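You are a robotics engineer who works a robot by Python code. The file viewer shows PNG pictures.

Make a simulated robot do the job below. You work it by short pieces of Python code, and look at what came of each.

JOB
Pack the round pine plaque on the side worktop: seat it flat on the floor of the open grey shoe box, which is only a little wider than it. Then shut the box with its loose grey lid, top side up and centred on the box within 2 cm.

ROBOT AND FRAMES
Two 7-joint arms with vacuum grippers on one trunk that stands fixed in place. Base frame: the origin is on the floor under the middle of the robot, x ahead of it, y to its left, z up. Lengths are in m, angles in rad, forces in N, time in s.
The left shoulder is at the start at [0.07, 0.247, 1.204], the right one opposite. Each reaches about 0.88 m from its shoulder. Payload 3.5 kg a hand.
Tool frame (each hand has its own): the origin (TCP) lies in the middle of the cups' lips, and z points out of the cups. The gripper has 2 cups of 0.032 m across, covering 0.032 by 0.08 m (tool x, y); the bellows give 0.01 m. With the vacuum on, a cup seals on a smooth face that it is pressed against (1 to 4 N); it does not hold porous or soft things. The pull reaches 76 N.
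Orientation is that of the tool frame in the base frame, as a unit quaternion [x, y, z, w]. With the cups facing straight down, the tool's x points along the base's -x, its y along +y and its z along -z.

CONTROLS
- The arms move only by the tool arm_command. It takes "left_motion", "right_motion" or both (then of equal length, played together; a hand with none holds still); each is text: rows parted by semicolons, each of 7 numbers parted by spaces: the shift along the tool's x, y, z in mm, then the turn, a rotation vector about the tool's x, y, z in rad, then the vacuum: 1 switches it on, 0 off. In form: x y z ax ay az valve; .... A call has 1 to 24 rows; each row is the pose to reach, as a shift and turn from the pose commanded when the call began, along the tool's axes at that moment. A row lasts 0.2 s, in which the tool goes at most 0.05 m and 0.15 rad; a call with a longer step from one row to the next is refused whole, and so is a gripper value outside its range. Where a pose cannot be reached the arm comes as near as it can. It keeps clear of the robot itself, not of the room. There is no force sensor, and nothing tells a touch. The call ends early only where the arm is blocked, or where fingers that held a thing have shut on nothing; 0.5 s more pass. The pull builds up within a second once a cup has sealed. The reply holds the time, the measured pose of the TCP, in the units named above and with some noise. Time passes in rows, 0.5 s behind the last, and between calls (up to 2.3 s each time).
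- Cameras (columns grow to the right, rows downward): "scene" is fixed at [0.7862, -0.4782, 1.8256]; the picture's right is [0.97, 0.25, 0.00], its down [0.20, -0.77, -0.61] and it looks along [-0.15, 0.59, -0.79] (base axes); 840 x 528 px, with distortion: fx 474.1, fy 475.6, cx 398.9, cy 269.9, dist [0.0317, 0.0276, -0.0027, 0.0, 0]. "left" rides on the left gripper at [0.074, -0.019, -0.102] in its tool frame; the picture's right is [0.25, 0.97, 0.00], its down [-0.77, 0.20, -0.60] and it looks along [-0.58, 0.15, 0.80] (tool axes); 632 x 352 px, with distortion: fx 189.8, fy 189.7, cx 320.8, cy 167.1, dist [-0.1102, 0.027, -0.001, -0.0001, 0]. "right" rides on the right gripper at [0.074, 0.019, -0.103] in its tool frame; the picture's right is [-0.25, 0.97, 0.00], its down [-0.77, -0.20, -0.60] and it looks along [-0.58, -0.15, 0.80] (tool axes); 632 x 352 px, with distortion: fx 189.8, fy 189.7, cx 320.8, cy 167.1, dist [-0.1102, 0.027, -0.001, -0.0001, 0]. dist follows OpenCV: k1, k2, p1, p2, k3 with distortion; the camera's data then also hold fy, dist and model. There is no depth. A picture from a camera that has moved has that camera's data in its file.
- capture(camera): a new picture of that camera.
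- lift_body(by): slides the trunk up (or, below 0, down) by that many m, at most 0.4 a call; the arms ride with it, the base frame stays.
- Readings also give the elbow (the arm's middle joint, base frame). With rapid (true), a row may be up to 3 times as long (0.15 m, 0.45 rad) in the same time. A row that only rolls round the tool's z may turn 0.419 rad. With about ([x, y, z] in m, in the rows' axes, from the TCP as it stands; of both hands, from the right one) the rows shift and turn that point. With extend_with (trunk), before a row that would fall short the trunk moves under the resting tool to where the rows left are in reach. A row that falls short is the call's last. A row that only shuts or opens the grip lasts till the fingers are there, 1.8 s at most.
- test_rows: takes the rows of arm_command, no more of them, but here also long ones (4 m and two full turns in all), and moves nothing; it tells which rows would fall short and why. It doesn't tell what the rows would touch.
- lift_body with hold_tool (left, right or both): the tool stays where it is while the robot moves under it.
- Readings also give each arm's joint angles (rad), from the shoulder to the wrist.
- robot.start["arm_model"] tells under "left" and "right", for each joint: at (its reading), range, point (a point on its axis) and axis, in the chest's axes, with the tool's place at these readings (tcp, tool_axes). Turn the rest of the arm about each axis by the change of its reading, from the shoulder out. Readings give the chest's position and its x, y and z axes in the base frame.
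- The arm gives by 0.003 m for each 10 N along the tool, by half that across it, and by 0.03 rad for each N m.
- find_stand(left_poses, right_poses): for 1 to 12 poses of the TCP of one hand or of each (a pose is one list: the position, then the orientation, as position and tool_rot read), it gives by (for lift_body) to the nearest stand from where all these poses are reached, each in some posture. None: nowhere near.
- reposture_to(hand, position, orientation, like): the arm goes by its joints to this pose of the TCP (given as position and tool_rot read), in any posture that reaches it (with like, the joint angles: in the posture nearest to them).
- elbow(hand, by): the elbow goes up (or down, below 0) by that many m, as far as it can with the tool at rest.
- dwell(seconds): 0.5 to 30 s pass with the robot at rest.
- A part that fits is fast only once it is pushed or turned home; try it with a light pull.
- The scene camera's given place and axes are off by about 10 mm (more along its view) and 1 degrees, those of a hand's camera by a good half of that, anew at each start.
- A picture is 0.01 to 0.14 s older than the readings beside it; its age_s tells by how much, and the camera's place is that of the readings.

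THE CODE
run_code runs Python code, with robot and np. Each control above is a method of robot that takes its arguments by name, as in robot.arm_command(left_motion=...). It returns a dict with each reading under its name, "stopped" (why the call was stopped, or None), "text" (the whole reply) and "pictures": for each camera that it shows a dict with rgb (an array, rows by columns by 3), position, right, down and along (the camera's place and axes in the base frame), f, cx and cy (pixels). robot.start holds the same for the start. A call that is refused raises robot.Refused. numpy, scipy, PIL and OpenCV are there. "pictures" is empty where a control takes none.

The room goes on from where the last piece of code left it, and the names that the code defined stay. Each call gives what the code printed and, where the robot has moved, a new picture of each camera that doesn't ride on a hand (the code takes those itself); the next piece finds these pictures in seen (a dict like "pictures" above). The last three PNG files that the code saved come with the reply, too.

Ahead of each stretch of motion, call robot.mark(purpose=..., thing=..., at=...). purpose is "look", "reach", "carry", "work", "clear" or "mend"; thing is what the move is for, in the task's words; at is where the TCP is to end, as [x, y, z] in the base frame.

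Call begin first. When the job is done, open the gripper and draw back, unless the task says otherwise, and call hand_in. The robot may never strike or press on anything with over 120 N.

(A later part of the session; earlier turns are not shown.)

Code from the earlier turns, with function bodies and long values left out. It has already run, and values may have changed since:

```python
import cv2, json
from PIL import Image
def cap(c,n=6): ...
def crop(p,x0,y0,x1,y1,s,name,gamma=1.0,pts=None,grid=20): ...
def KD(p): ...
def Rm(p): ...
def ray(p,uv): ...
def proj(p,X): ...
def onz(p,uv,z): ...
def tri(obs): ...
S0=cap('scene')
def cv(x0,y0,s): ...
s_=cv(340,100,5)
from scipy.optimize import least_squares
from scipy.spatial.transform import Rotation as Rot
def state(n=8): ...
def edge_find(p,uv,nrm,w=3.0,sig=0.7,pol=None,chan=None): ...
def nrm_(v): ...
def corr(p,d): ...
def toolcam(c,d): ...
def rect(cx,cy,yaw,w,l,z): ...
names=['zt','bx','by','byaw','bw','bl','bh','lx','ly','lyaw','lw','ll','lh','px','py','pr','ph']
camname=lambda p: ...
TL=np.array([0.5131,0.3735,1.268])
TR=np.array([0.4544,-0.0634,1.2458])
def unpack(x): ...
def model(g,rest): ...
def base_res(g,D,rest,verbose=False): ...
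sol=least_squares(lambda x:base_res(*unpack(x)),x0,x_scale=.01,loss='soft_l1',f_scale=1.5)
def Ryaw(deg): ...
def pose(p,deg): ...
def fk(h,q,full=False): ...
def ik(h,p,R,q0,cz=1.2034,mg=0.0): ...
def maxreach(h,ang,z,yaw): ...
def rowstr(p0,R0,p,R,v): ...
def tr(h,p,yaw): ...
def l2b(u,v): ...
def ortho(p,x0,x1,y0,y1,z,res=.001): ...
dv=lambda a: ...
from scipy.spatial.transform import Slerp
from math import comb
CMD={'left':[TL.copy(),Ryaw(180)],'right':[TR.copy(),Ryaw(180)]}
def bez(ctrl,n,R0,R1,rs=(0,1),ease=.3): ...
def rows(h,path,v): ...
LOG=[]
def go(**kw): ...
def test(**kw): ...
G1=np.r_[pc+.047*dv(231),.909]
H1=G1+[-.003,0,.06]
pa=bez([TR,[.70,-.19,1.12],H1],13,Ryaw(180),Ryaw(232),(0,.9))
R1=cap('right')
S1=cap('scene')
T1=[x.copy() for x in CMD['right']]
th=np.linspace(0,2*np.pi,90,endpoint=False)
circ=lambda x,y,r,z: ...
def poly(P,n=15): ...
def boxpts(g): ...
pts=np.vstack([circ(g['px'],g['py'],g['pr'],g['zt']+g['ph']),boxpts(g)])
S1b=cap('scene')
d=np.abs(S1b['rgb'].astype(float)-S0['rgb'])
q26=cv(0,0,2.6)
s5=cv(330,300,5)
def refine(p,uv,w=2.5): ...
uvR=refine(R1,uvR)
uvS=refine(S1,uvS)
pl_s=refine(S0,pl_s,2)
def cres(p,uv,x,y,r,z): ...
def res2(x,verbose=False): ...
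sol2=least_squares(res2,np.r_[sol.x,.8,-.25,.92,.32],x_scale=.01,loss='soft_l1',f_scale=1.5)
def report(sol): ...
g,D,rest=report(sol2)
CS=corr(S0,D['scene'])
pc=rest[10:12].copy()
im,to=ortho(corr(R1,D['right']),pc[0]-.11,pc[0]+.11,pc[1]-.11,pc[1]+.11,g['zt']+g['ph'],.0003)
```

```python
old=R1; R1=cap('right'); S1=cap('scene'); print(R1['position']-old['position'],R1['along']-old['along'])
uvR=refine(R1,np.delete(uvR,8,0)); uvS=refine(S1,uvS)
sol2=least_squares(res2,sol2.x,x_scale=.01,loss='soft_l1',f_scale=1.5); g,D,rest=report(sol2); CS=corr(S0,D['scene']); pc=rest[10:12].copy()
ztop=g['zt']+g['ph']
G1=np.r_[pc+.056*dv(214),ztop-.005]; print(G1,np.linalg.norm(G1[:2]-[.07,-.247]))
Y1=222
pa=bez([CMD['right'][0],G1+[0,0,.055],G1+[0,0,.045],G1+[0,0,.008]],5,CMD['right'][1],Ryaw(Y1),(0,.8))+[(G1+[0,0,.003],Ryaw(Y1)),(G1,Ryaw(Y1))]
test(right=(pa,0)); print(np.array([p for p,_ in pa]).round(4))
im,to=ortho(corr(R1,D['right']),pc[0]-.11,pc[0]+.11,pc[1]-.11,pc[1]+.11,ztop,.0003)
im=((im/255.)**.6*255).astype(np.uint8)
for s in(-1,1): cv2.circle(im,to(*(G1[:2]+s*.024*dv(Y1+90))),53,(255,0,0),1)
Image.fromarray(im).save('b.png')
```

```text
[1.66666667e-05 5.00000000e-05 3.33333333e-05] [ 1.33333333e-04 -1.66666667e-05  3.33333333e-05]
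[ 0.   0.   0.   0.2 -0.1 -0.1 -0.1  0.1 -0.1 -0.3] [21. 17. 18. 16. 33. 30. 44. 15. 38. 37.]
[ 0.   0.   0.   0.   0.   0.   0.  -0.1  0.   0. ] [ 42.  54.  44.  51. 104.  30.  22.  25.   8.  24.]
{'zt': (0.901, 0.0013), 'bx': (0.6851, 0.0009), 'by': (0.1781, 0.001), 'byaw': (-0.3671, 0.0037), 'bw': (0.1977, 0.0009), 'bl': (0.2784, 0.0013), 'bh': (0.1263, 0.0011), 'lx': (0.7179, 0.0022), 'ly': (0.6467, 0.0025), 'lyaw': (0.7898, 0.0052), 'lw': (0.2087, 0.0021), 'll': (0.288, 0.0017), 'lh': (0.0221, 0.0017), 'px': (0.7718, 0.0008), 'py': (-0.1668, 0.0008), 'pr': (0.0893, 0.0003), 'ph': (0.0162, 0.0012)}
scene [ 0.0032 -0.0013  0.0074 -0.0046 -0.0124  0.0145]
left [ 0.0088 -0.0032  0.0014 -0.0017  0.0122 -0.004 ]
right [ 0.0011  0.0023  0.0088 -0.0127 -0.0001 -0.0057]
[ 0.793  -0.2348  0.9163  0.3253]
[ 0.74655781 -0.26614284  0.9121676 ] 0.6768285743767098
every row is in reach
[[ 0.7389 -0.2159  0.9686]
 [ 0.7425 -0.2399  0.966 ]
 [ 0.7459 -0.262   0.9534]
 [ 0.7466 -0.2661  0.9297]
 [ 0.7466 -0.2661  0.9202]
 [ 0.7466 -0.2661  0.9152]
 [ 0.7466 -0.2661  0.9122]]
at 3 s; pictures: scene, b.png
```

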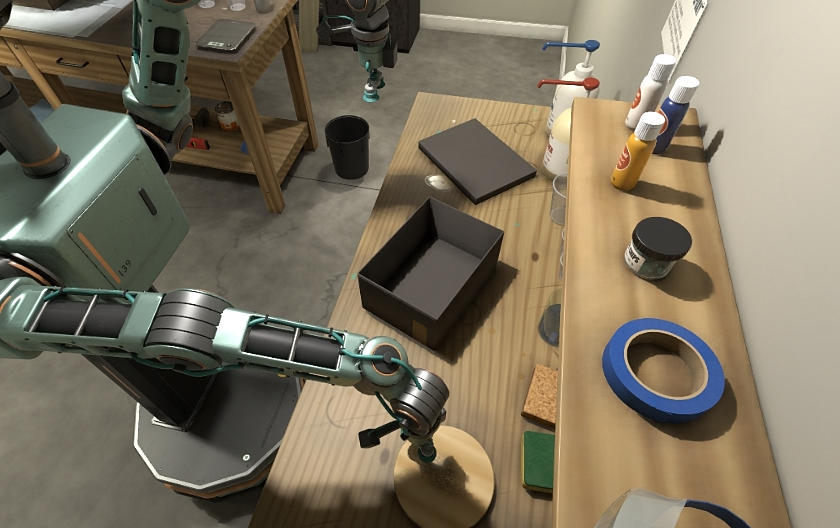

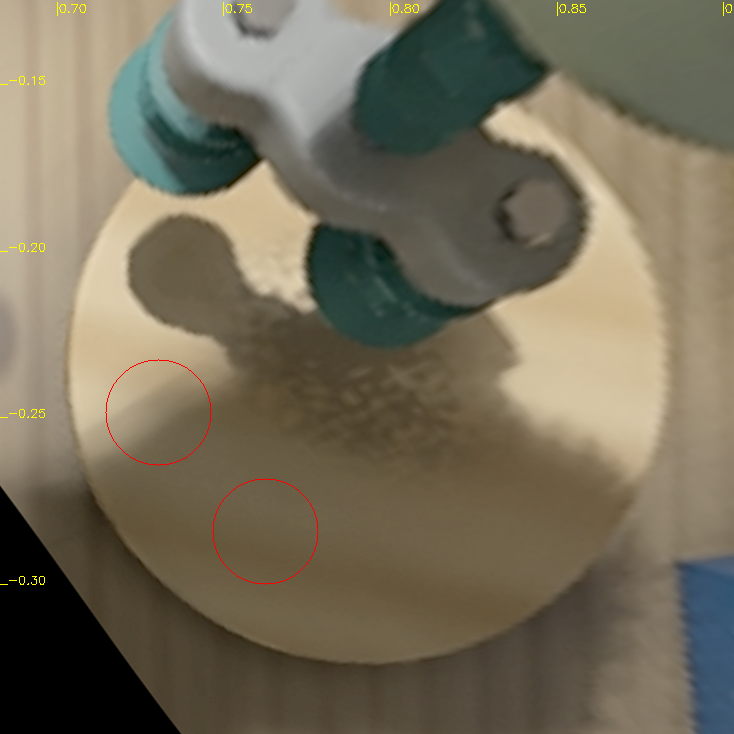

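```python
robot.mark(purpose='reach',thing='round pine plaque',at=[float(v) for v in G1])
pb=pa+[pa[-1]]*2
r=go(right=(pb,[0]*5+[1]*4))
def cap2(c,n=6):
    robot.capture(camera=c); return cap(c,n)
R2=cap2('right')
crop(R2,0,0,632,352,2.6,'a.png',.7,proj(corr(R2,D['right']),circ(*pc,g['pr'],ztop)))
```

```text
clock: 5.3
left_position: [0.5122, 0.3735, 1.269]
left_tool_rot: [0.0, 1.0, 0.0, 0.001]
left_joint angles: [2.719, -0.072, -0.661, 1.518, -0.911, -1.176, 0.272]
left_elbow: [0.2403, 0.2416, 1.5191]
right_position: [0.7462, -0.2671, 0.9164]
right_tool_rot: [-0.359, 0.933, 0.001, -0.001]
right_joint angles: [1.609, 0.01, 0.138, 0.374, 0.4, -1.213, -1.115]
right_elbow: [0.4265, -0.2443, 1.1857]
right joints allow a turn about the tool's z of: [4.189, -2.618]
trunk travel left (down, up): [-0.7, 0.14]
chest position: [-0.0017, 0.001, 1.2034]
chest axes: [[1.0, 0.0, 0.0011], [0.0, 1.0, -0.0006], [-0.0011, 0.0006, 1.0]]
right err mm [-0.4 -1.   4.2] rot [0.0012 0.0026 0.0016]
at 5 s; pictures: scene, a.png
```

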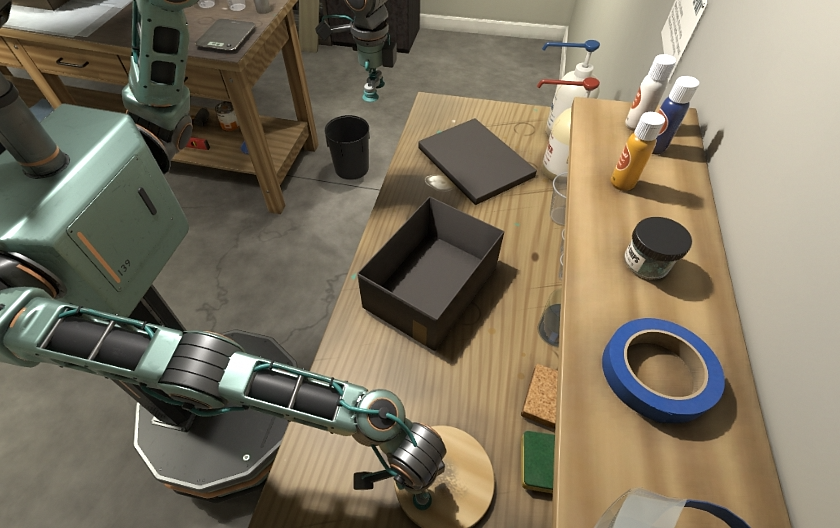

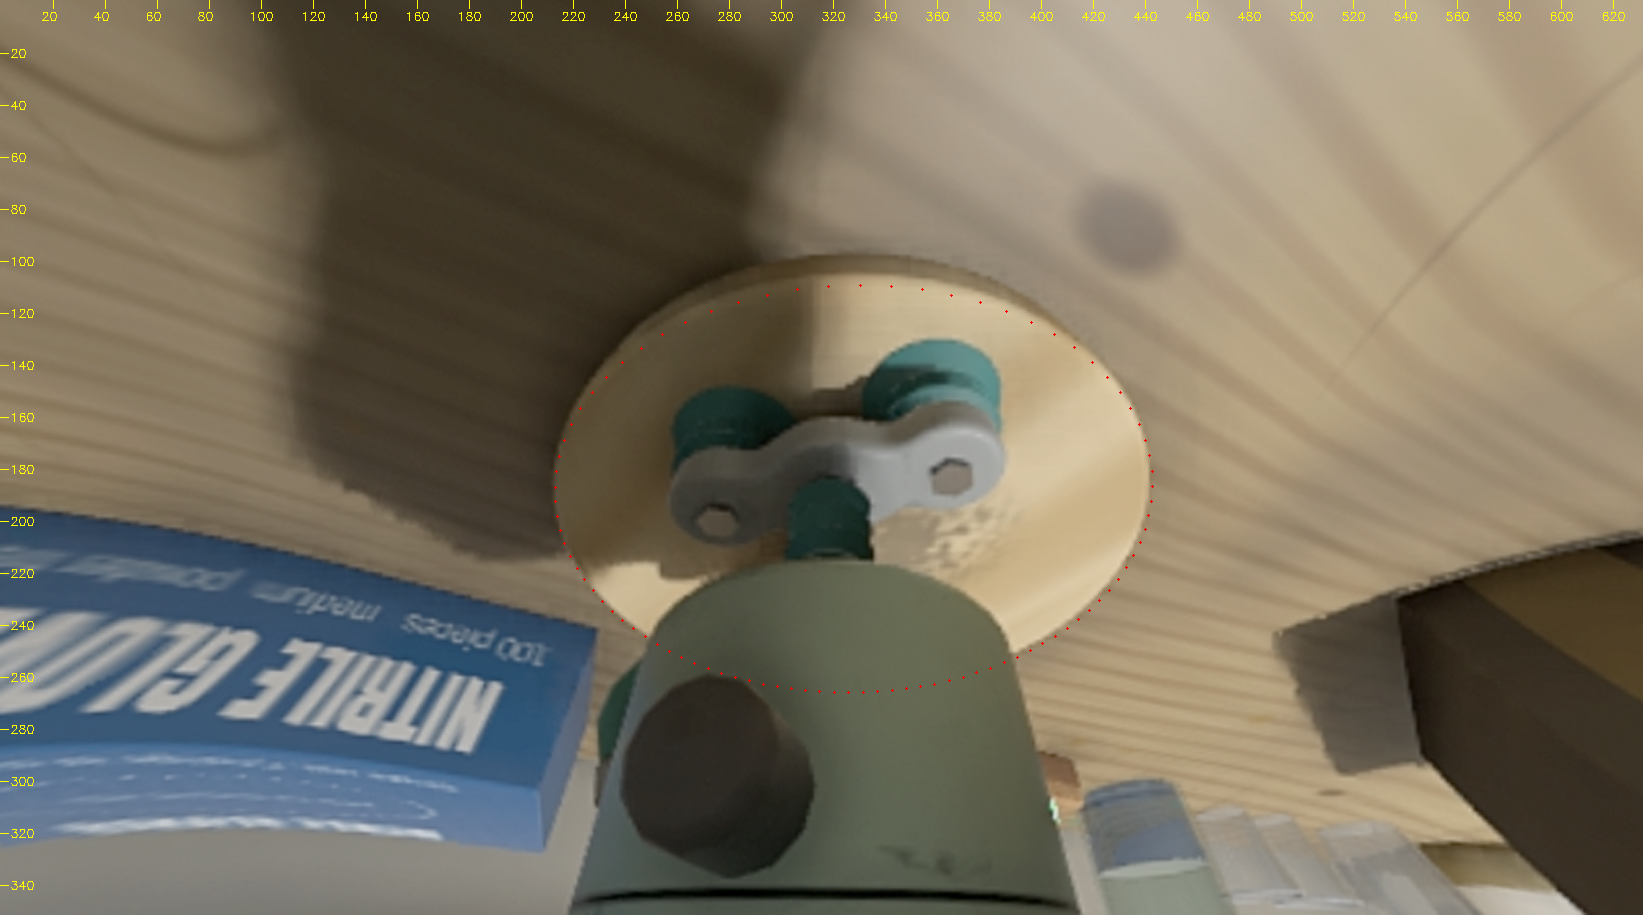

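```python
PC2=np.array([.585,-.08]); Y2=Y1+45
G2=np.r_[PC2+.056*dv(214+45),.9155]
H2=G2+[0,0,.024]
pa=bez([G1,G1+[0,0,.05],G1+[-.02,.01,.055],H2+[0,0,.03],H2],10,Ryaw(Y1),Ryaw(Y2),(.08,.97),ease=.25)
test(right=(pa,1))
robot.mark(purpose='carry',thing='round pine plaque',at=[float(v) for v in G2])
r=go(right=(pa,1))
R3=cap2('right'); S3=cap2('scene'); L3=cap2('left'); T3=[x.copy() for x in CMD['right']]
pts=circ(*PC2,g['pr'],H2[2]+.001)
crop(R3,0,0,632,352,2.6,'a.png',.7,proj(corr(R3,D['right']),np.vstack([pts,boxpts(g)])))
crop(L3,0,0,316,176,4,'b.png',.7,proj(corr(L3,D['left']),pts))
```

```text
every row is in reach
clock: 7.8
left_position: [0.5141, 0.3744, 1.269]
left_tool_rot: [0.0, 1.0, 0.0, 0.0]
left_joint angles: [2.719, -0.072, -0.661, 1.518, -0.911, -1.178, 0.272]
left_elbow: [0.2403, 0.2416, 1.5191]
right_position: [0.5729, -0.1346, 0.9384]
right_tool_rot: [-0.689, 0.724, 0.0, -0.002]
right_joint angles: [2.157, 0.012, 0.421, 1.606, 0.424, -0.557, -1.522]
right_elbow: [0.3821, -0.2371, 1.3781]
right joints allow a turn about the tool's z of: [4.887, -1.745]
trunk travel left (down, up): [-0.7, 0.14]
chest position: [0.0003, -0.0002, 1.204]
chest axes: [[1.0, -0.0001, -0.0004], [0.0001, 1.0, 0.0], [0.0004, 0.0, 1.0]]
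right err mm [-1.4  0.4 -1.1] rot [-0.0028  0.0029  0.0028]
at 8 s; pictures: scene, a.png, b.png
```

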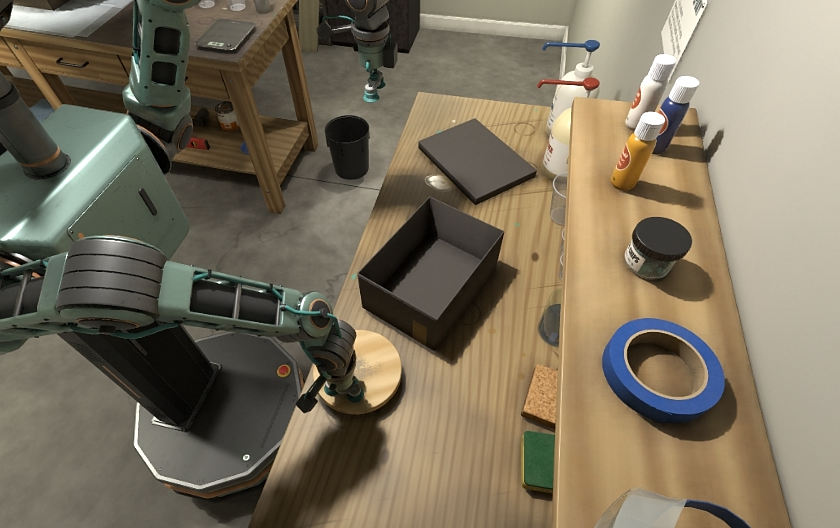

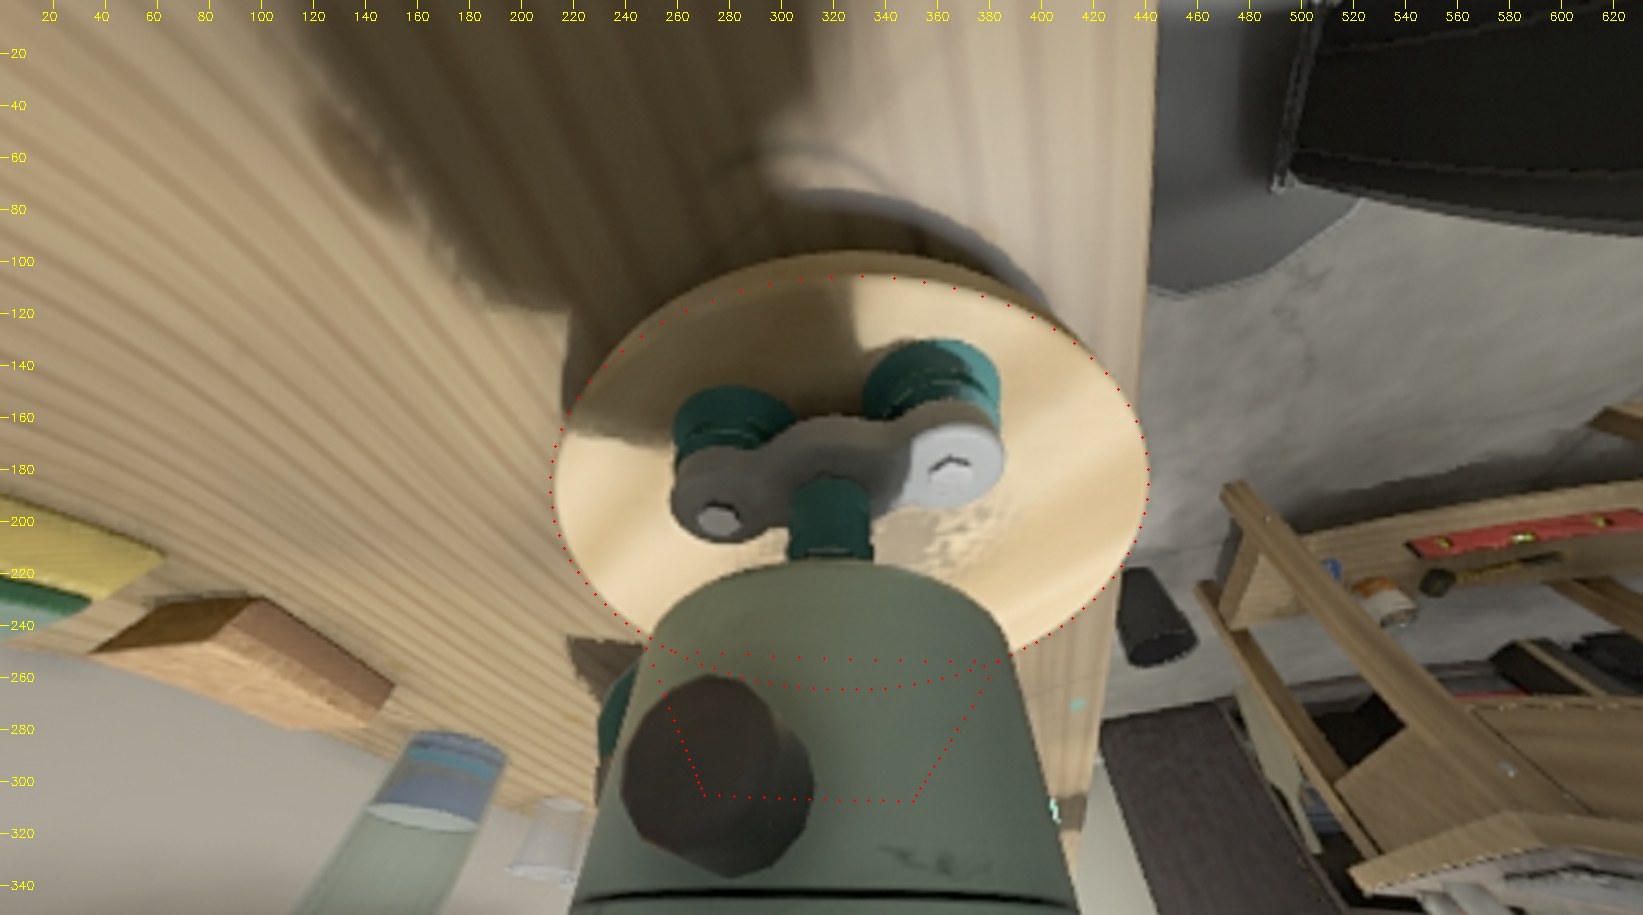

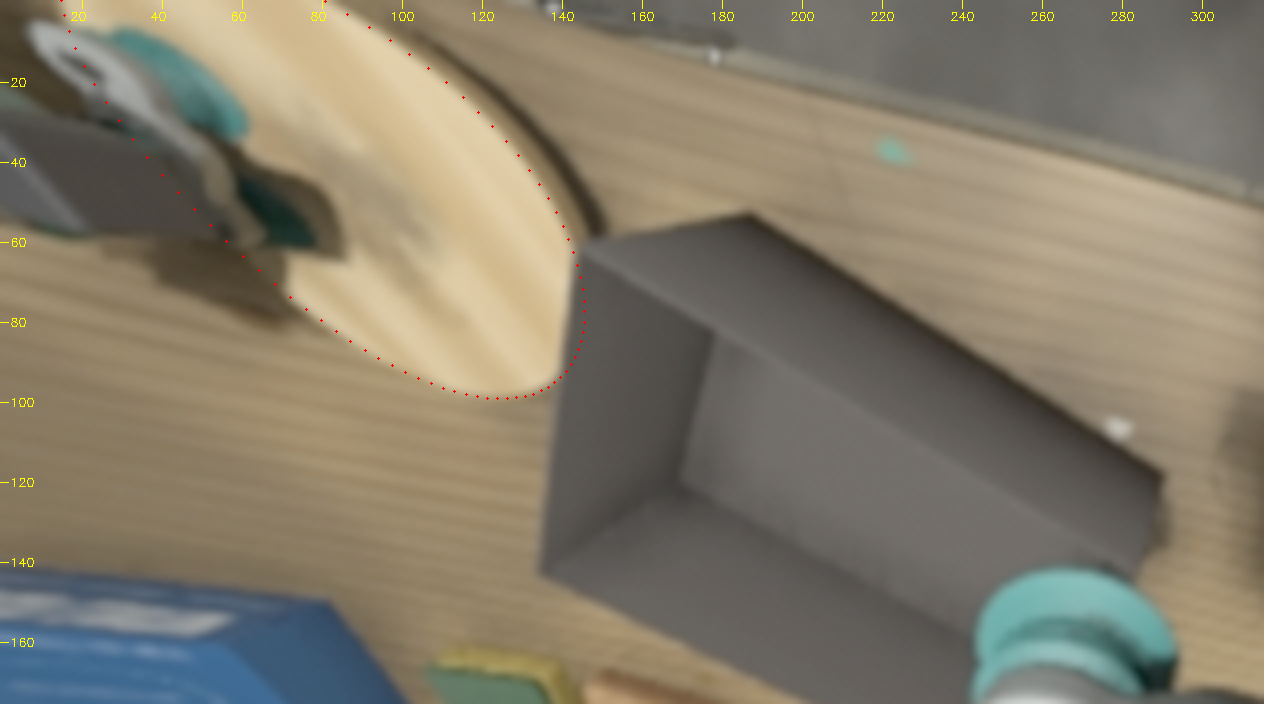

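```python
R_=Ryaw(Y2)
pa=[(G2+[0,0,z],R_) for z in(.012,.004,0,0,0,0)]
robot.mark(purpose='carry',thing='round pine plaque',at=[float(v) for v in G2])
r=go(right=(pa[:4],[1,1,1,0]))
PARK=np.array([.46,-.40,1.14])
pa=bez([G2,G2+[0,0,.16],PARK],11,R_,Ryaw(225),(.15,1))
test(right=(pa,0))
robot.mark(purpose='clear',thing='round pine plaque',at=[float(v) for v in PARK])
r=go(right=([(G2+[0,0,.002],R_)]+pa,0))
S4=cap2('scene'); L4=cap2('left'); R4=cap2('right')
pts=circ(*PC2,g['pr'],ztop)
crop(S4,290,180,520,430,4.5,'a.png',.8,proj(CS,np.vstack([pts,boxpts(g)])))
crop(R4,0,0,632,352,2.6,'b.png',.7,proj(corr(R4,D['right']),np.vstack([pts,boxpts(g)])))
```

```text
clock: 8.9
left_position: [0.514, 0.3745, 1.2689]
left_tool_rot: [0.0, 1.0, 0.0, 0.0]
left_joint angles: [2.719, -0.072, -0.661, 1.518, -0.911, -1.176, 0.272]
left_elbow: [0.2403, 0.2416, 1.5191]
right_position: [0.5751, -0.1343, 0.9155]
right_tool_rot: [-0.689, 0.724, 0.0, -0.002]
right_joint angles: [2.107, 0.003, 0.408, 1.583, 0.41, -0.527, -1.522]
right_elbow: [0.394, -0.2355, 1.361]
right joints allow a turn about the tool's z of: [4.887, -1.745]
trunk travel left (down, up): [-0.7, 0.14]
chest position: [0.0002, -0.0002, 1.204]
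chest axes: [[1.0, 0.0, -0.0003], [0.0, 1.0, -0.0001], [0.0003, 0.0001, 1.0]]
right err mm [0.8 0.7 0. ] rot [-0.0028  0.0029  0.0028]
Traceback (most recent call last):
  File "code17", line 8, in <module>
    test(right=(pa,0))
    ~~~~^^^^^^^^^^^^^^
  File "code11", line 29, in test
    def test(**kw): print(robot.test_rows(**{h+'_motion':rows(h,*kw[h]) for h in kw})['text'])
                                                         ~~~~^^^^^^^^^^
  File "code11", line 20, in rows
    assert np.linalg.norm(p-pp)<.0499 and Rot.from_matrix(RR.T@R).magnitude()<.1499,(np.linalg.norm(p-pp),Rot.from_matrix(RR.T@R).magnitude()); pp,RR=p,R
           ^^^^^^^^^^^^^^^^^^^^^^^^^^^^^^^^^^^^^^^^^^^^^^^^^^^^^^^^^^^^^^^^^^^^^^^^
AssertionError: (np.float64(0.05025418145737574), 0.10976038681628728)
at 9 s; pictures: scene
```

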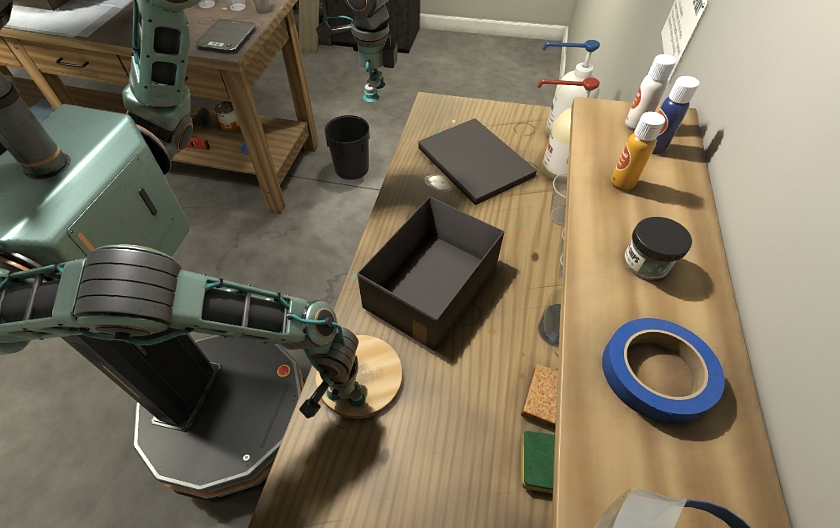

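```python
R3b=cap2('right')
pa=bez([G2+[0,0,.003],G2+[0,0,.16],PARK],12,R_,Ryaw(225),(.15,1))
pa=[(G2+[0,0,.003],R_)]+pa
test(right=(pa,0))
robot.mark(purpose='clear',thing='round pine plaque',at=[float(v) for v in PARK])
r=go(right=(pa,0))
S4=cap2('scene'); L4=cap2('left'); R4=cap2('right')
pts=circ(*PC2,g['pr'],ztop)
crop(S4,290,180,520,430,4.5,'a.png',.8,proj(CS,np.vstack([pts,boxpts(g)])))
crop(R4,0,0,632,352,2.6,'b.png',.7,proj(corr(R4,D['right']),np.vstack([pts,boxpts(g)])))
im,to=ortho(corr(S4,D['scene']),PC2[0]-.11,PC2[0]+.11,PC2[1]-.11,PC2[1]+.11,ztop,.0003)
for s in(-1,1): cv2.circle(im,to(*(PC2+.046*dv(92)+s*.024*dv(2))),53,(255,0,0),1)
Image.fromarray(im).save('c.png')
```

```text
every row is in reach
clock: 11.8
left_position: [0.5137, 0.374, 1.2693]
left_tool_rot: [0.0, 1.0, 0.0, 0.0]
left_joint angles: [2.719, -0.072, -0.661, 1.518, -0.911, -1.178, 0.272]
left_elbow: [0.2403, 0.2416, 1.5191]
right_position: [0.4599, -0.4013, 1.1395]
right_tool_rot: [-0.382, 0.924, 0.002, 0.001]
right_joint angles: [2.862, 0.478, 0.049, 1.936, 0.695, -0.789, -1.407]
right_elbow: [0.187, -0.4096, 1.502]
right joints allow a turn about the tool's z of: [4.538, -1.745]
trunk travel left (down, up): [-0.7, 0.14]
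chest position: [-0.0, -0.0006, 1.2041]
chest axes: [[1.0, 0.0, 0.0], [0.0, 1.0, 0.0003], [0.0, -0.0003, 1.0]]
right err mm [-0.1 -1.3 -0.5] rot [ 0.0045 -0.0003 -0.0014]
at 12 s; pictures: scene, a.png, b.png, c.png
```

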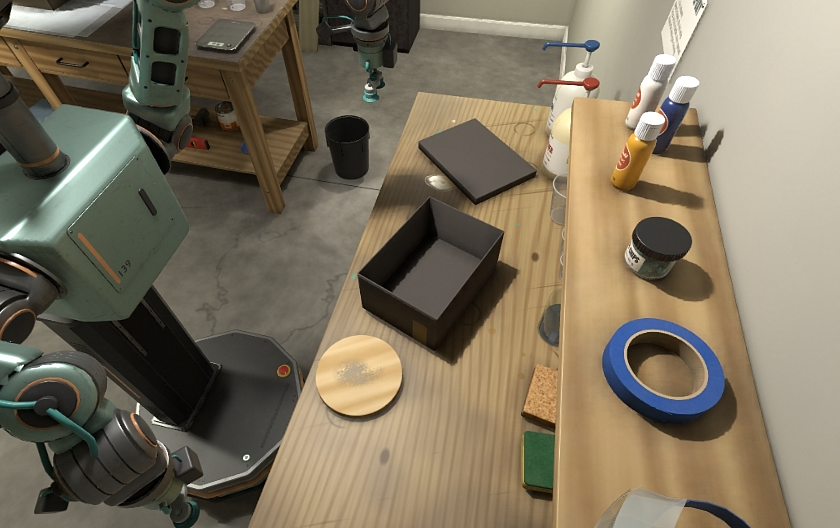

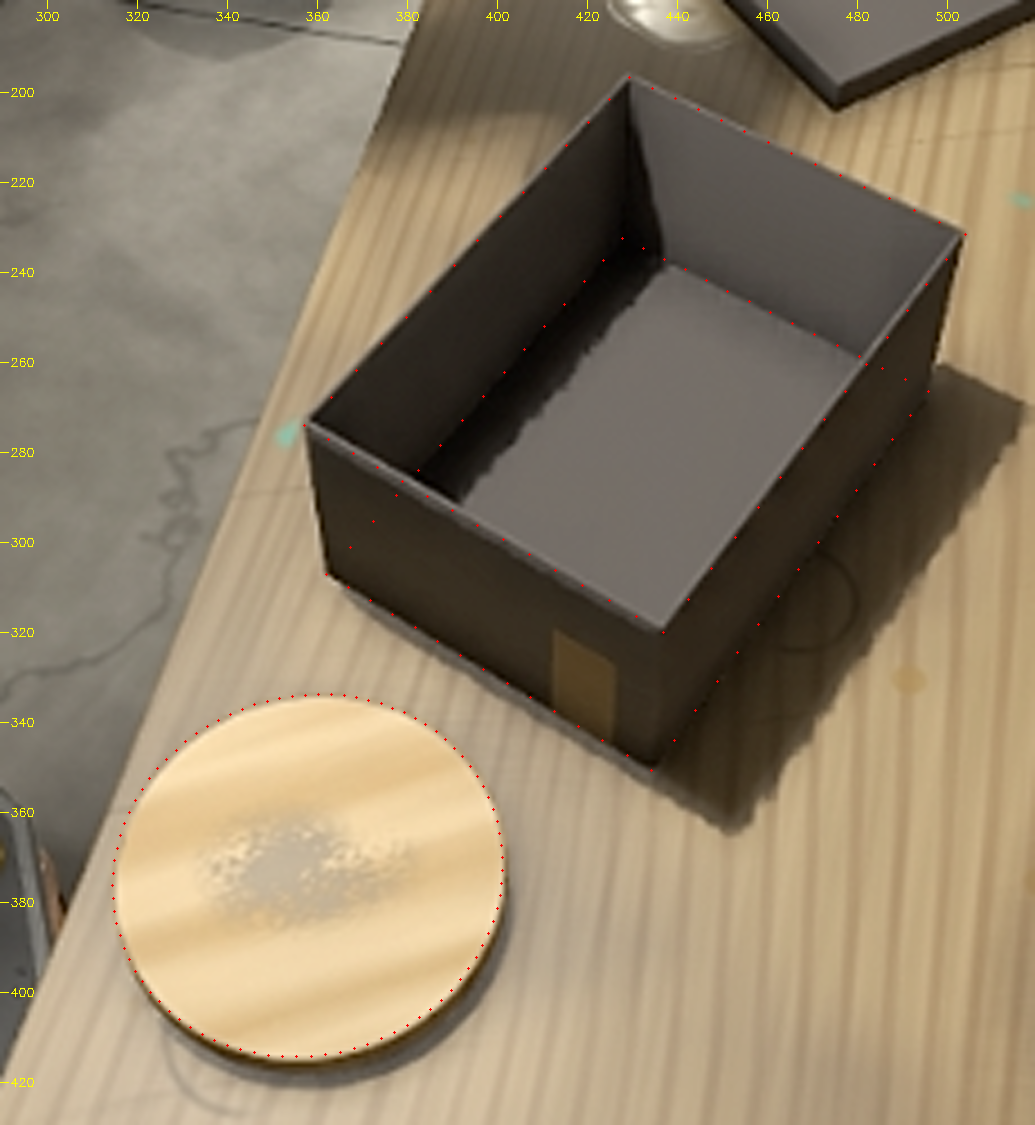

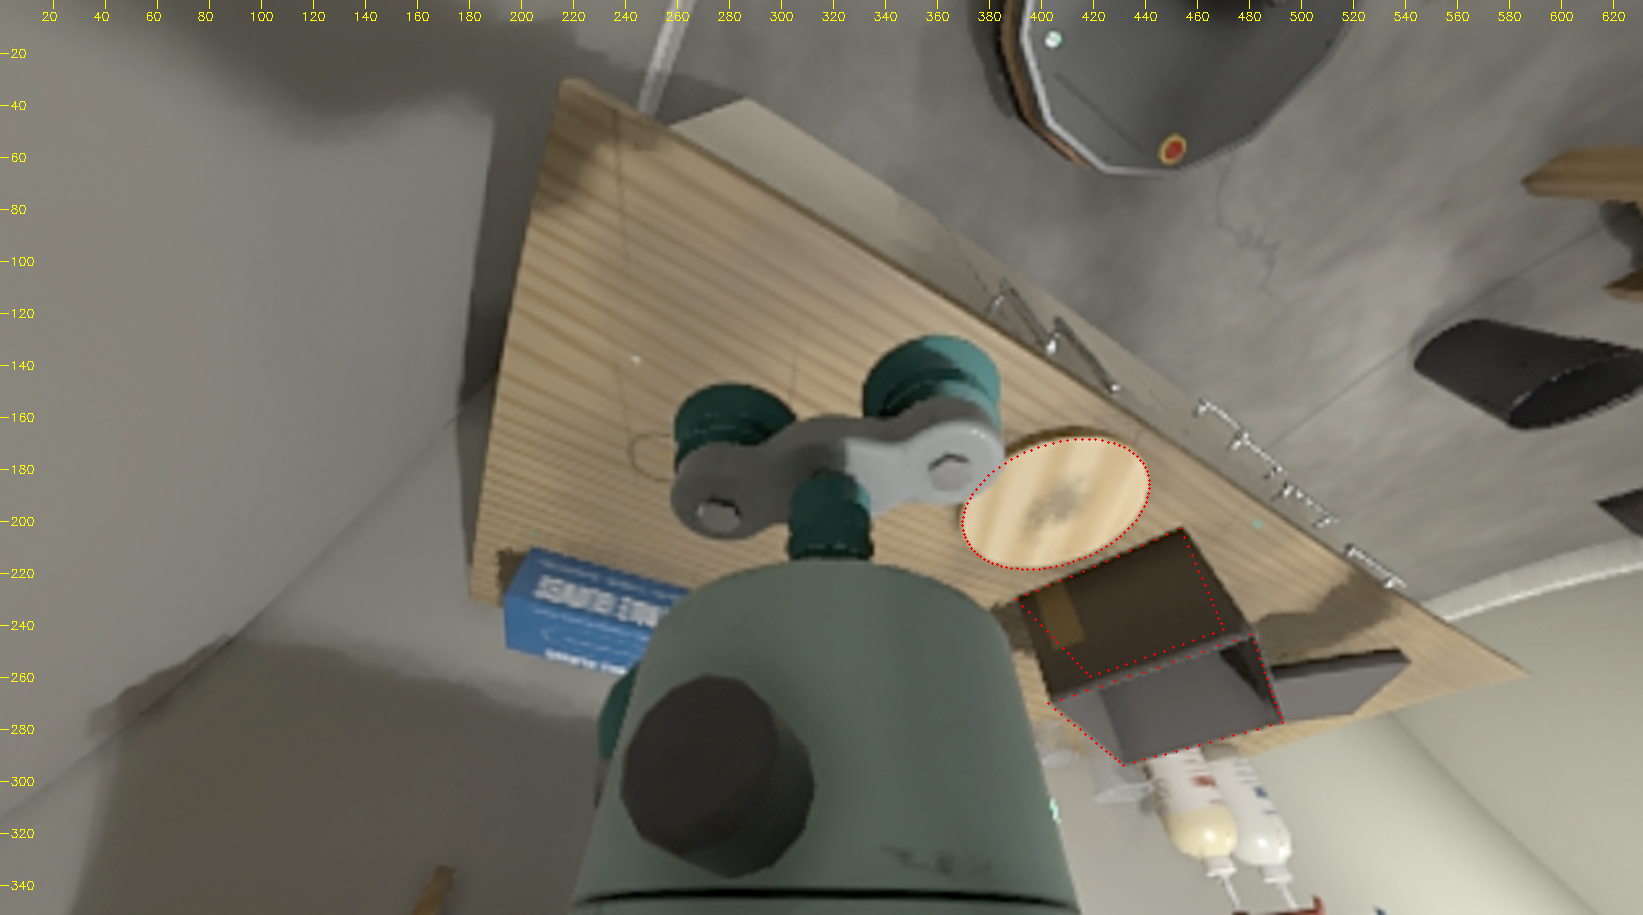

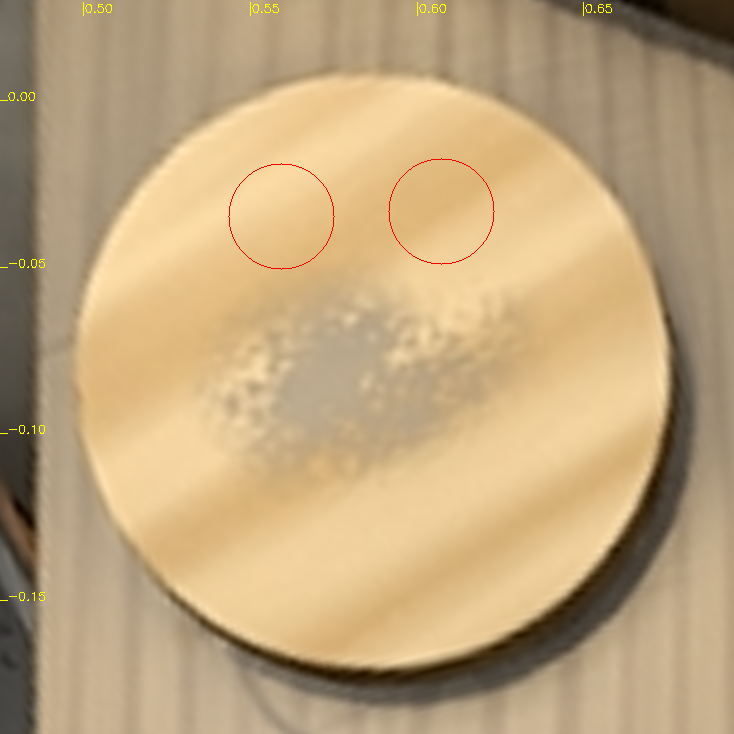

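```python
PC2=np.array([.587,-.081]); Y3=276
G3=np.r_[PC2+.047*dv(Y3-180),.9135]; H3=G3+[0,0,.05]
M3=np.array([.56,.165,1.145]); YM=238
pa=bez([TL,M3],10,Ryaw(180),Ryaw(YM),ease=.25)
pb=bez([M3,G3+[0,.0,.15],G3+[0,0,.13],H3],9,Ryaw(YM),Ryaw(Y3),(0,.8),ease=.2)
print(np.array([p for p,_ in pb]).round(3))
t=robot.test_rows(left_motion=rows('left',pa+pb+bez([H3,G3],3,Ryaw(Y3),Ryaw(Y3)),0))['text']; print(t)
if t.startswith('every'):
    robot.mark(purpose='reach',thing='round pine plaque',at=[float(v) for v in G3])
    r=go(left=(pa,0))
    L5=cap2('left'); S5=cap2('scene'); R5=cap2('right'); T5=[x.copy() for x in CMD['left']]
    def lidpts(g): return np.vstack([poly(rect(g['lx'],g['ly'],g['lyaw'],g['lw'],g['ll'],g['zt']+z)) for z in(0,g['lh'])])
    def cuppts(T): return np.vstack([T[0]+np.c_[.016*np.cos(th),.016*np.sin(th)+s*.024,0*th][::3]@T[1].T for s in(-1,1)])
    crop(L5,0,0,632,352,2.6,'a.png',.7,proj(corr(L5,D['left']),np.vstack([boxpts(g),lidpts(g)])))
    crop(S5,320,150,420,250,8,'b.png',.7,proj(CS,cuppts(T5)))
```

```text
[[ 0.561  0.153  1.14 ]
 [ 0.565  0.122  1.127]
 [ 0.569  0.085  1.111]
 [ 0.573  0.049  1.093]
 [ 0.577  0.014  1.073]
 [ 0.58  -0.016  1.046]
 [ 0.582 -0.032  1.009]
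 [ 0.582 -0.034  0.976]
 [ 0.582 -0.034  0.964]]
every row is in reach
clock: 14.3
left_position: [0.5611, 0.1654, 1.1444]
left_tool_rot: [-0.486, 0.874, 0.003, 0.0]
left_joint angles: [2.615, -0.255, -0.136, 1.627, -0.501, -0.946, 1.44]
left_elbow: [0.2686, 0.1616, 1.4902]
right_position: [0.4603, -0.4009, 1.1394]
right_tool_rot: [-0.383, 0.924, 0.001, 0.001]
right_joint angles: [2.862, 0.476, 0.051, 1.936, 0.695, -0.789, -1.407]
right_elbow: [0.188, -0.4082, 1.5027]
left joints allow a turn about the tool's z of: [0.175, -2.443]
trunk travel left (down, up): [-0.7, 0.14]
chest position: [0.0001, -0.0005, 1.2041]
chest axes: [[1.0, 0.0, -0.0002], [0.0, 1.0, 0.0002], [0.0002, -0.0002, 1.0]]
left err mm [ 1.1  0.4 -0.6] rot [0.0052 0.0029 0.0027]
at 14 s; pictures: scene, a.png, b.png
```

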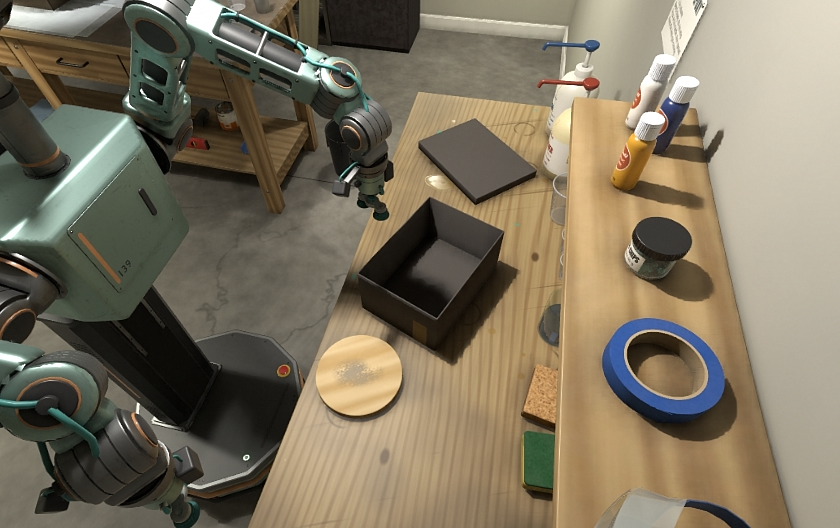

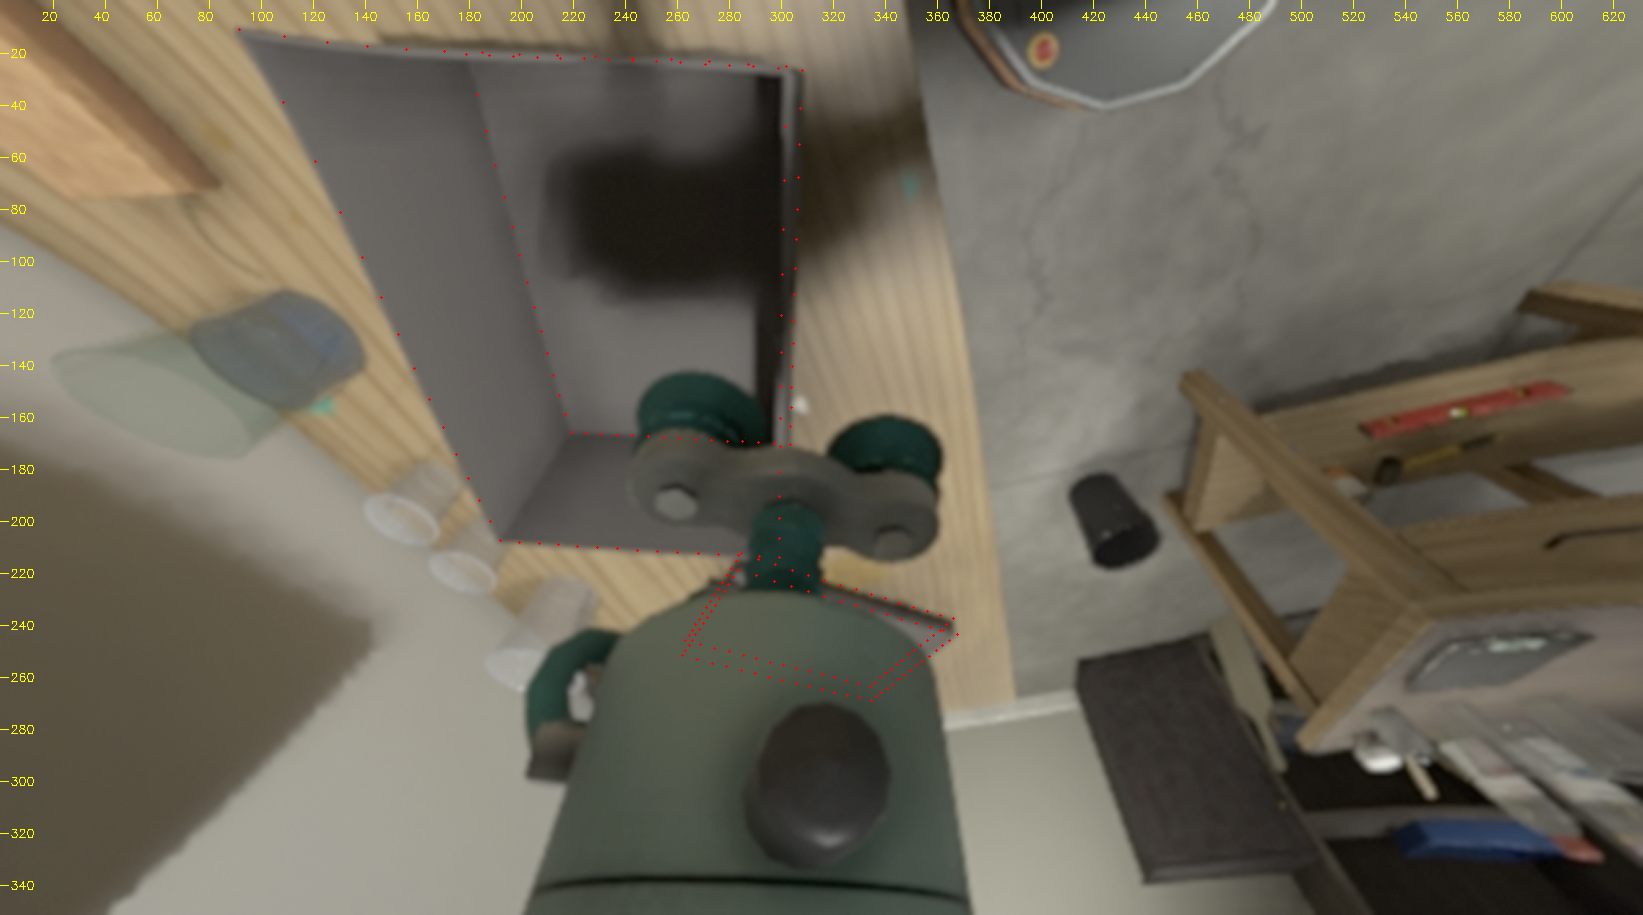

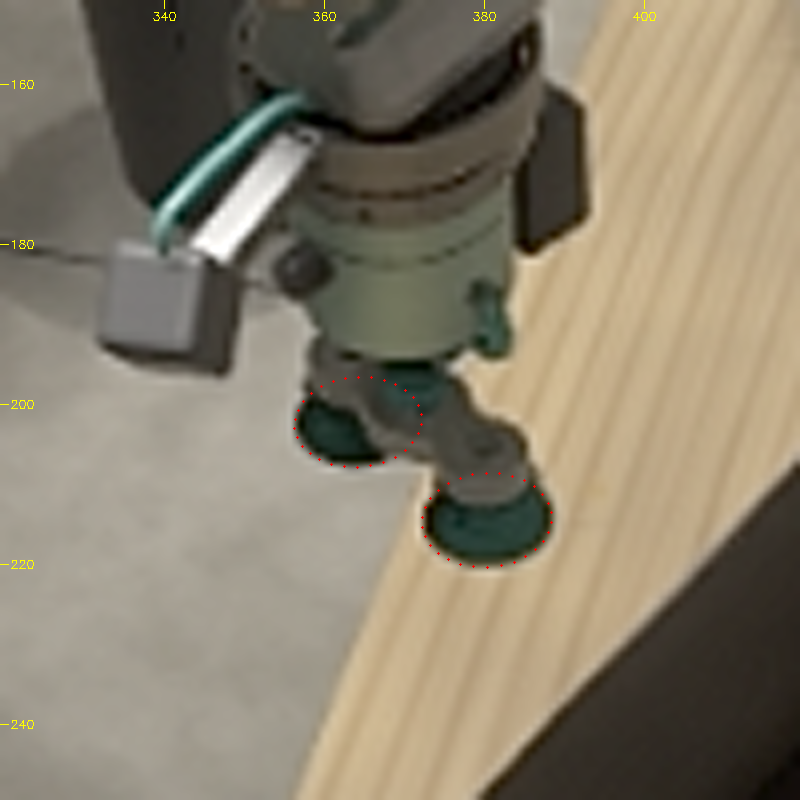

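```python
test(left=(pb,0))
robot.mark(purpose='reach',thing='round pine plaque',at=[float(v) for v in G3])
r=go(left=(pb,0))
L6=cap2('left'); S6=cap2('scene'); R6=cap2('right'); T6=[x.copy() for x in CMD['left']]
pts=circ(*PC2,g['pr'],ztop)
crop(L6,0,0,632,352,2.6,'a.png',.7,proj(corr(L6,D['left']),np.vstack([pts,boxpts(g)])))
crop(S6,290,180,520,430,4.5,'b.png',.8,proj(CS,np.vstack([pts,boxpts(g),cuppts(T6)])))
```

```text
every row is in reach
clock: 16.4
left_position: [0.5824, -0.0359, 0.9635]
left_tool_rot: [0.743, -0.67, 0.0, 0.0]
left_joint angles: [2.129, -0.339, 0.471, 1.292, 0.328, -0.791, 1.963]
left_elbow: [0.3668, 0.1169, 1.3561]
right_position: [0.4594, -0.4011, 1.1393]
right_tool_rot: [-0.383, 0.924, 0.001, 0.001]
right_joint angles: [2.861, 0.476, 0.051, 1.936, 0.695, -0.787, -1.405]
right_elbow: [0.188, -0.4082, 1.5027]
left joints allow a turn about the tool's z of: [0.175, -1.745]
trunk travel left (down, up): [-0.7, 0.14]
chest position: [-0.0, -0.0006, 1.2044]
chest axes: [[1.0, 0.0, 0.0], [0.0, 1.0, 0.0003], [0.0, -0.0003, 1.0]]
left err mm [ 0.3 -1.6  0. ] rot [ 0.      0.     -0.0015]
at 16 s; pictures: scene, a.png, b.png
```

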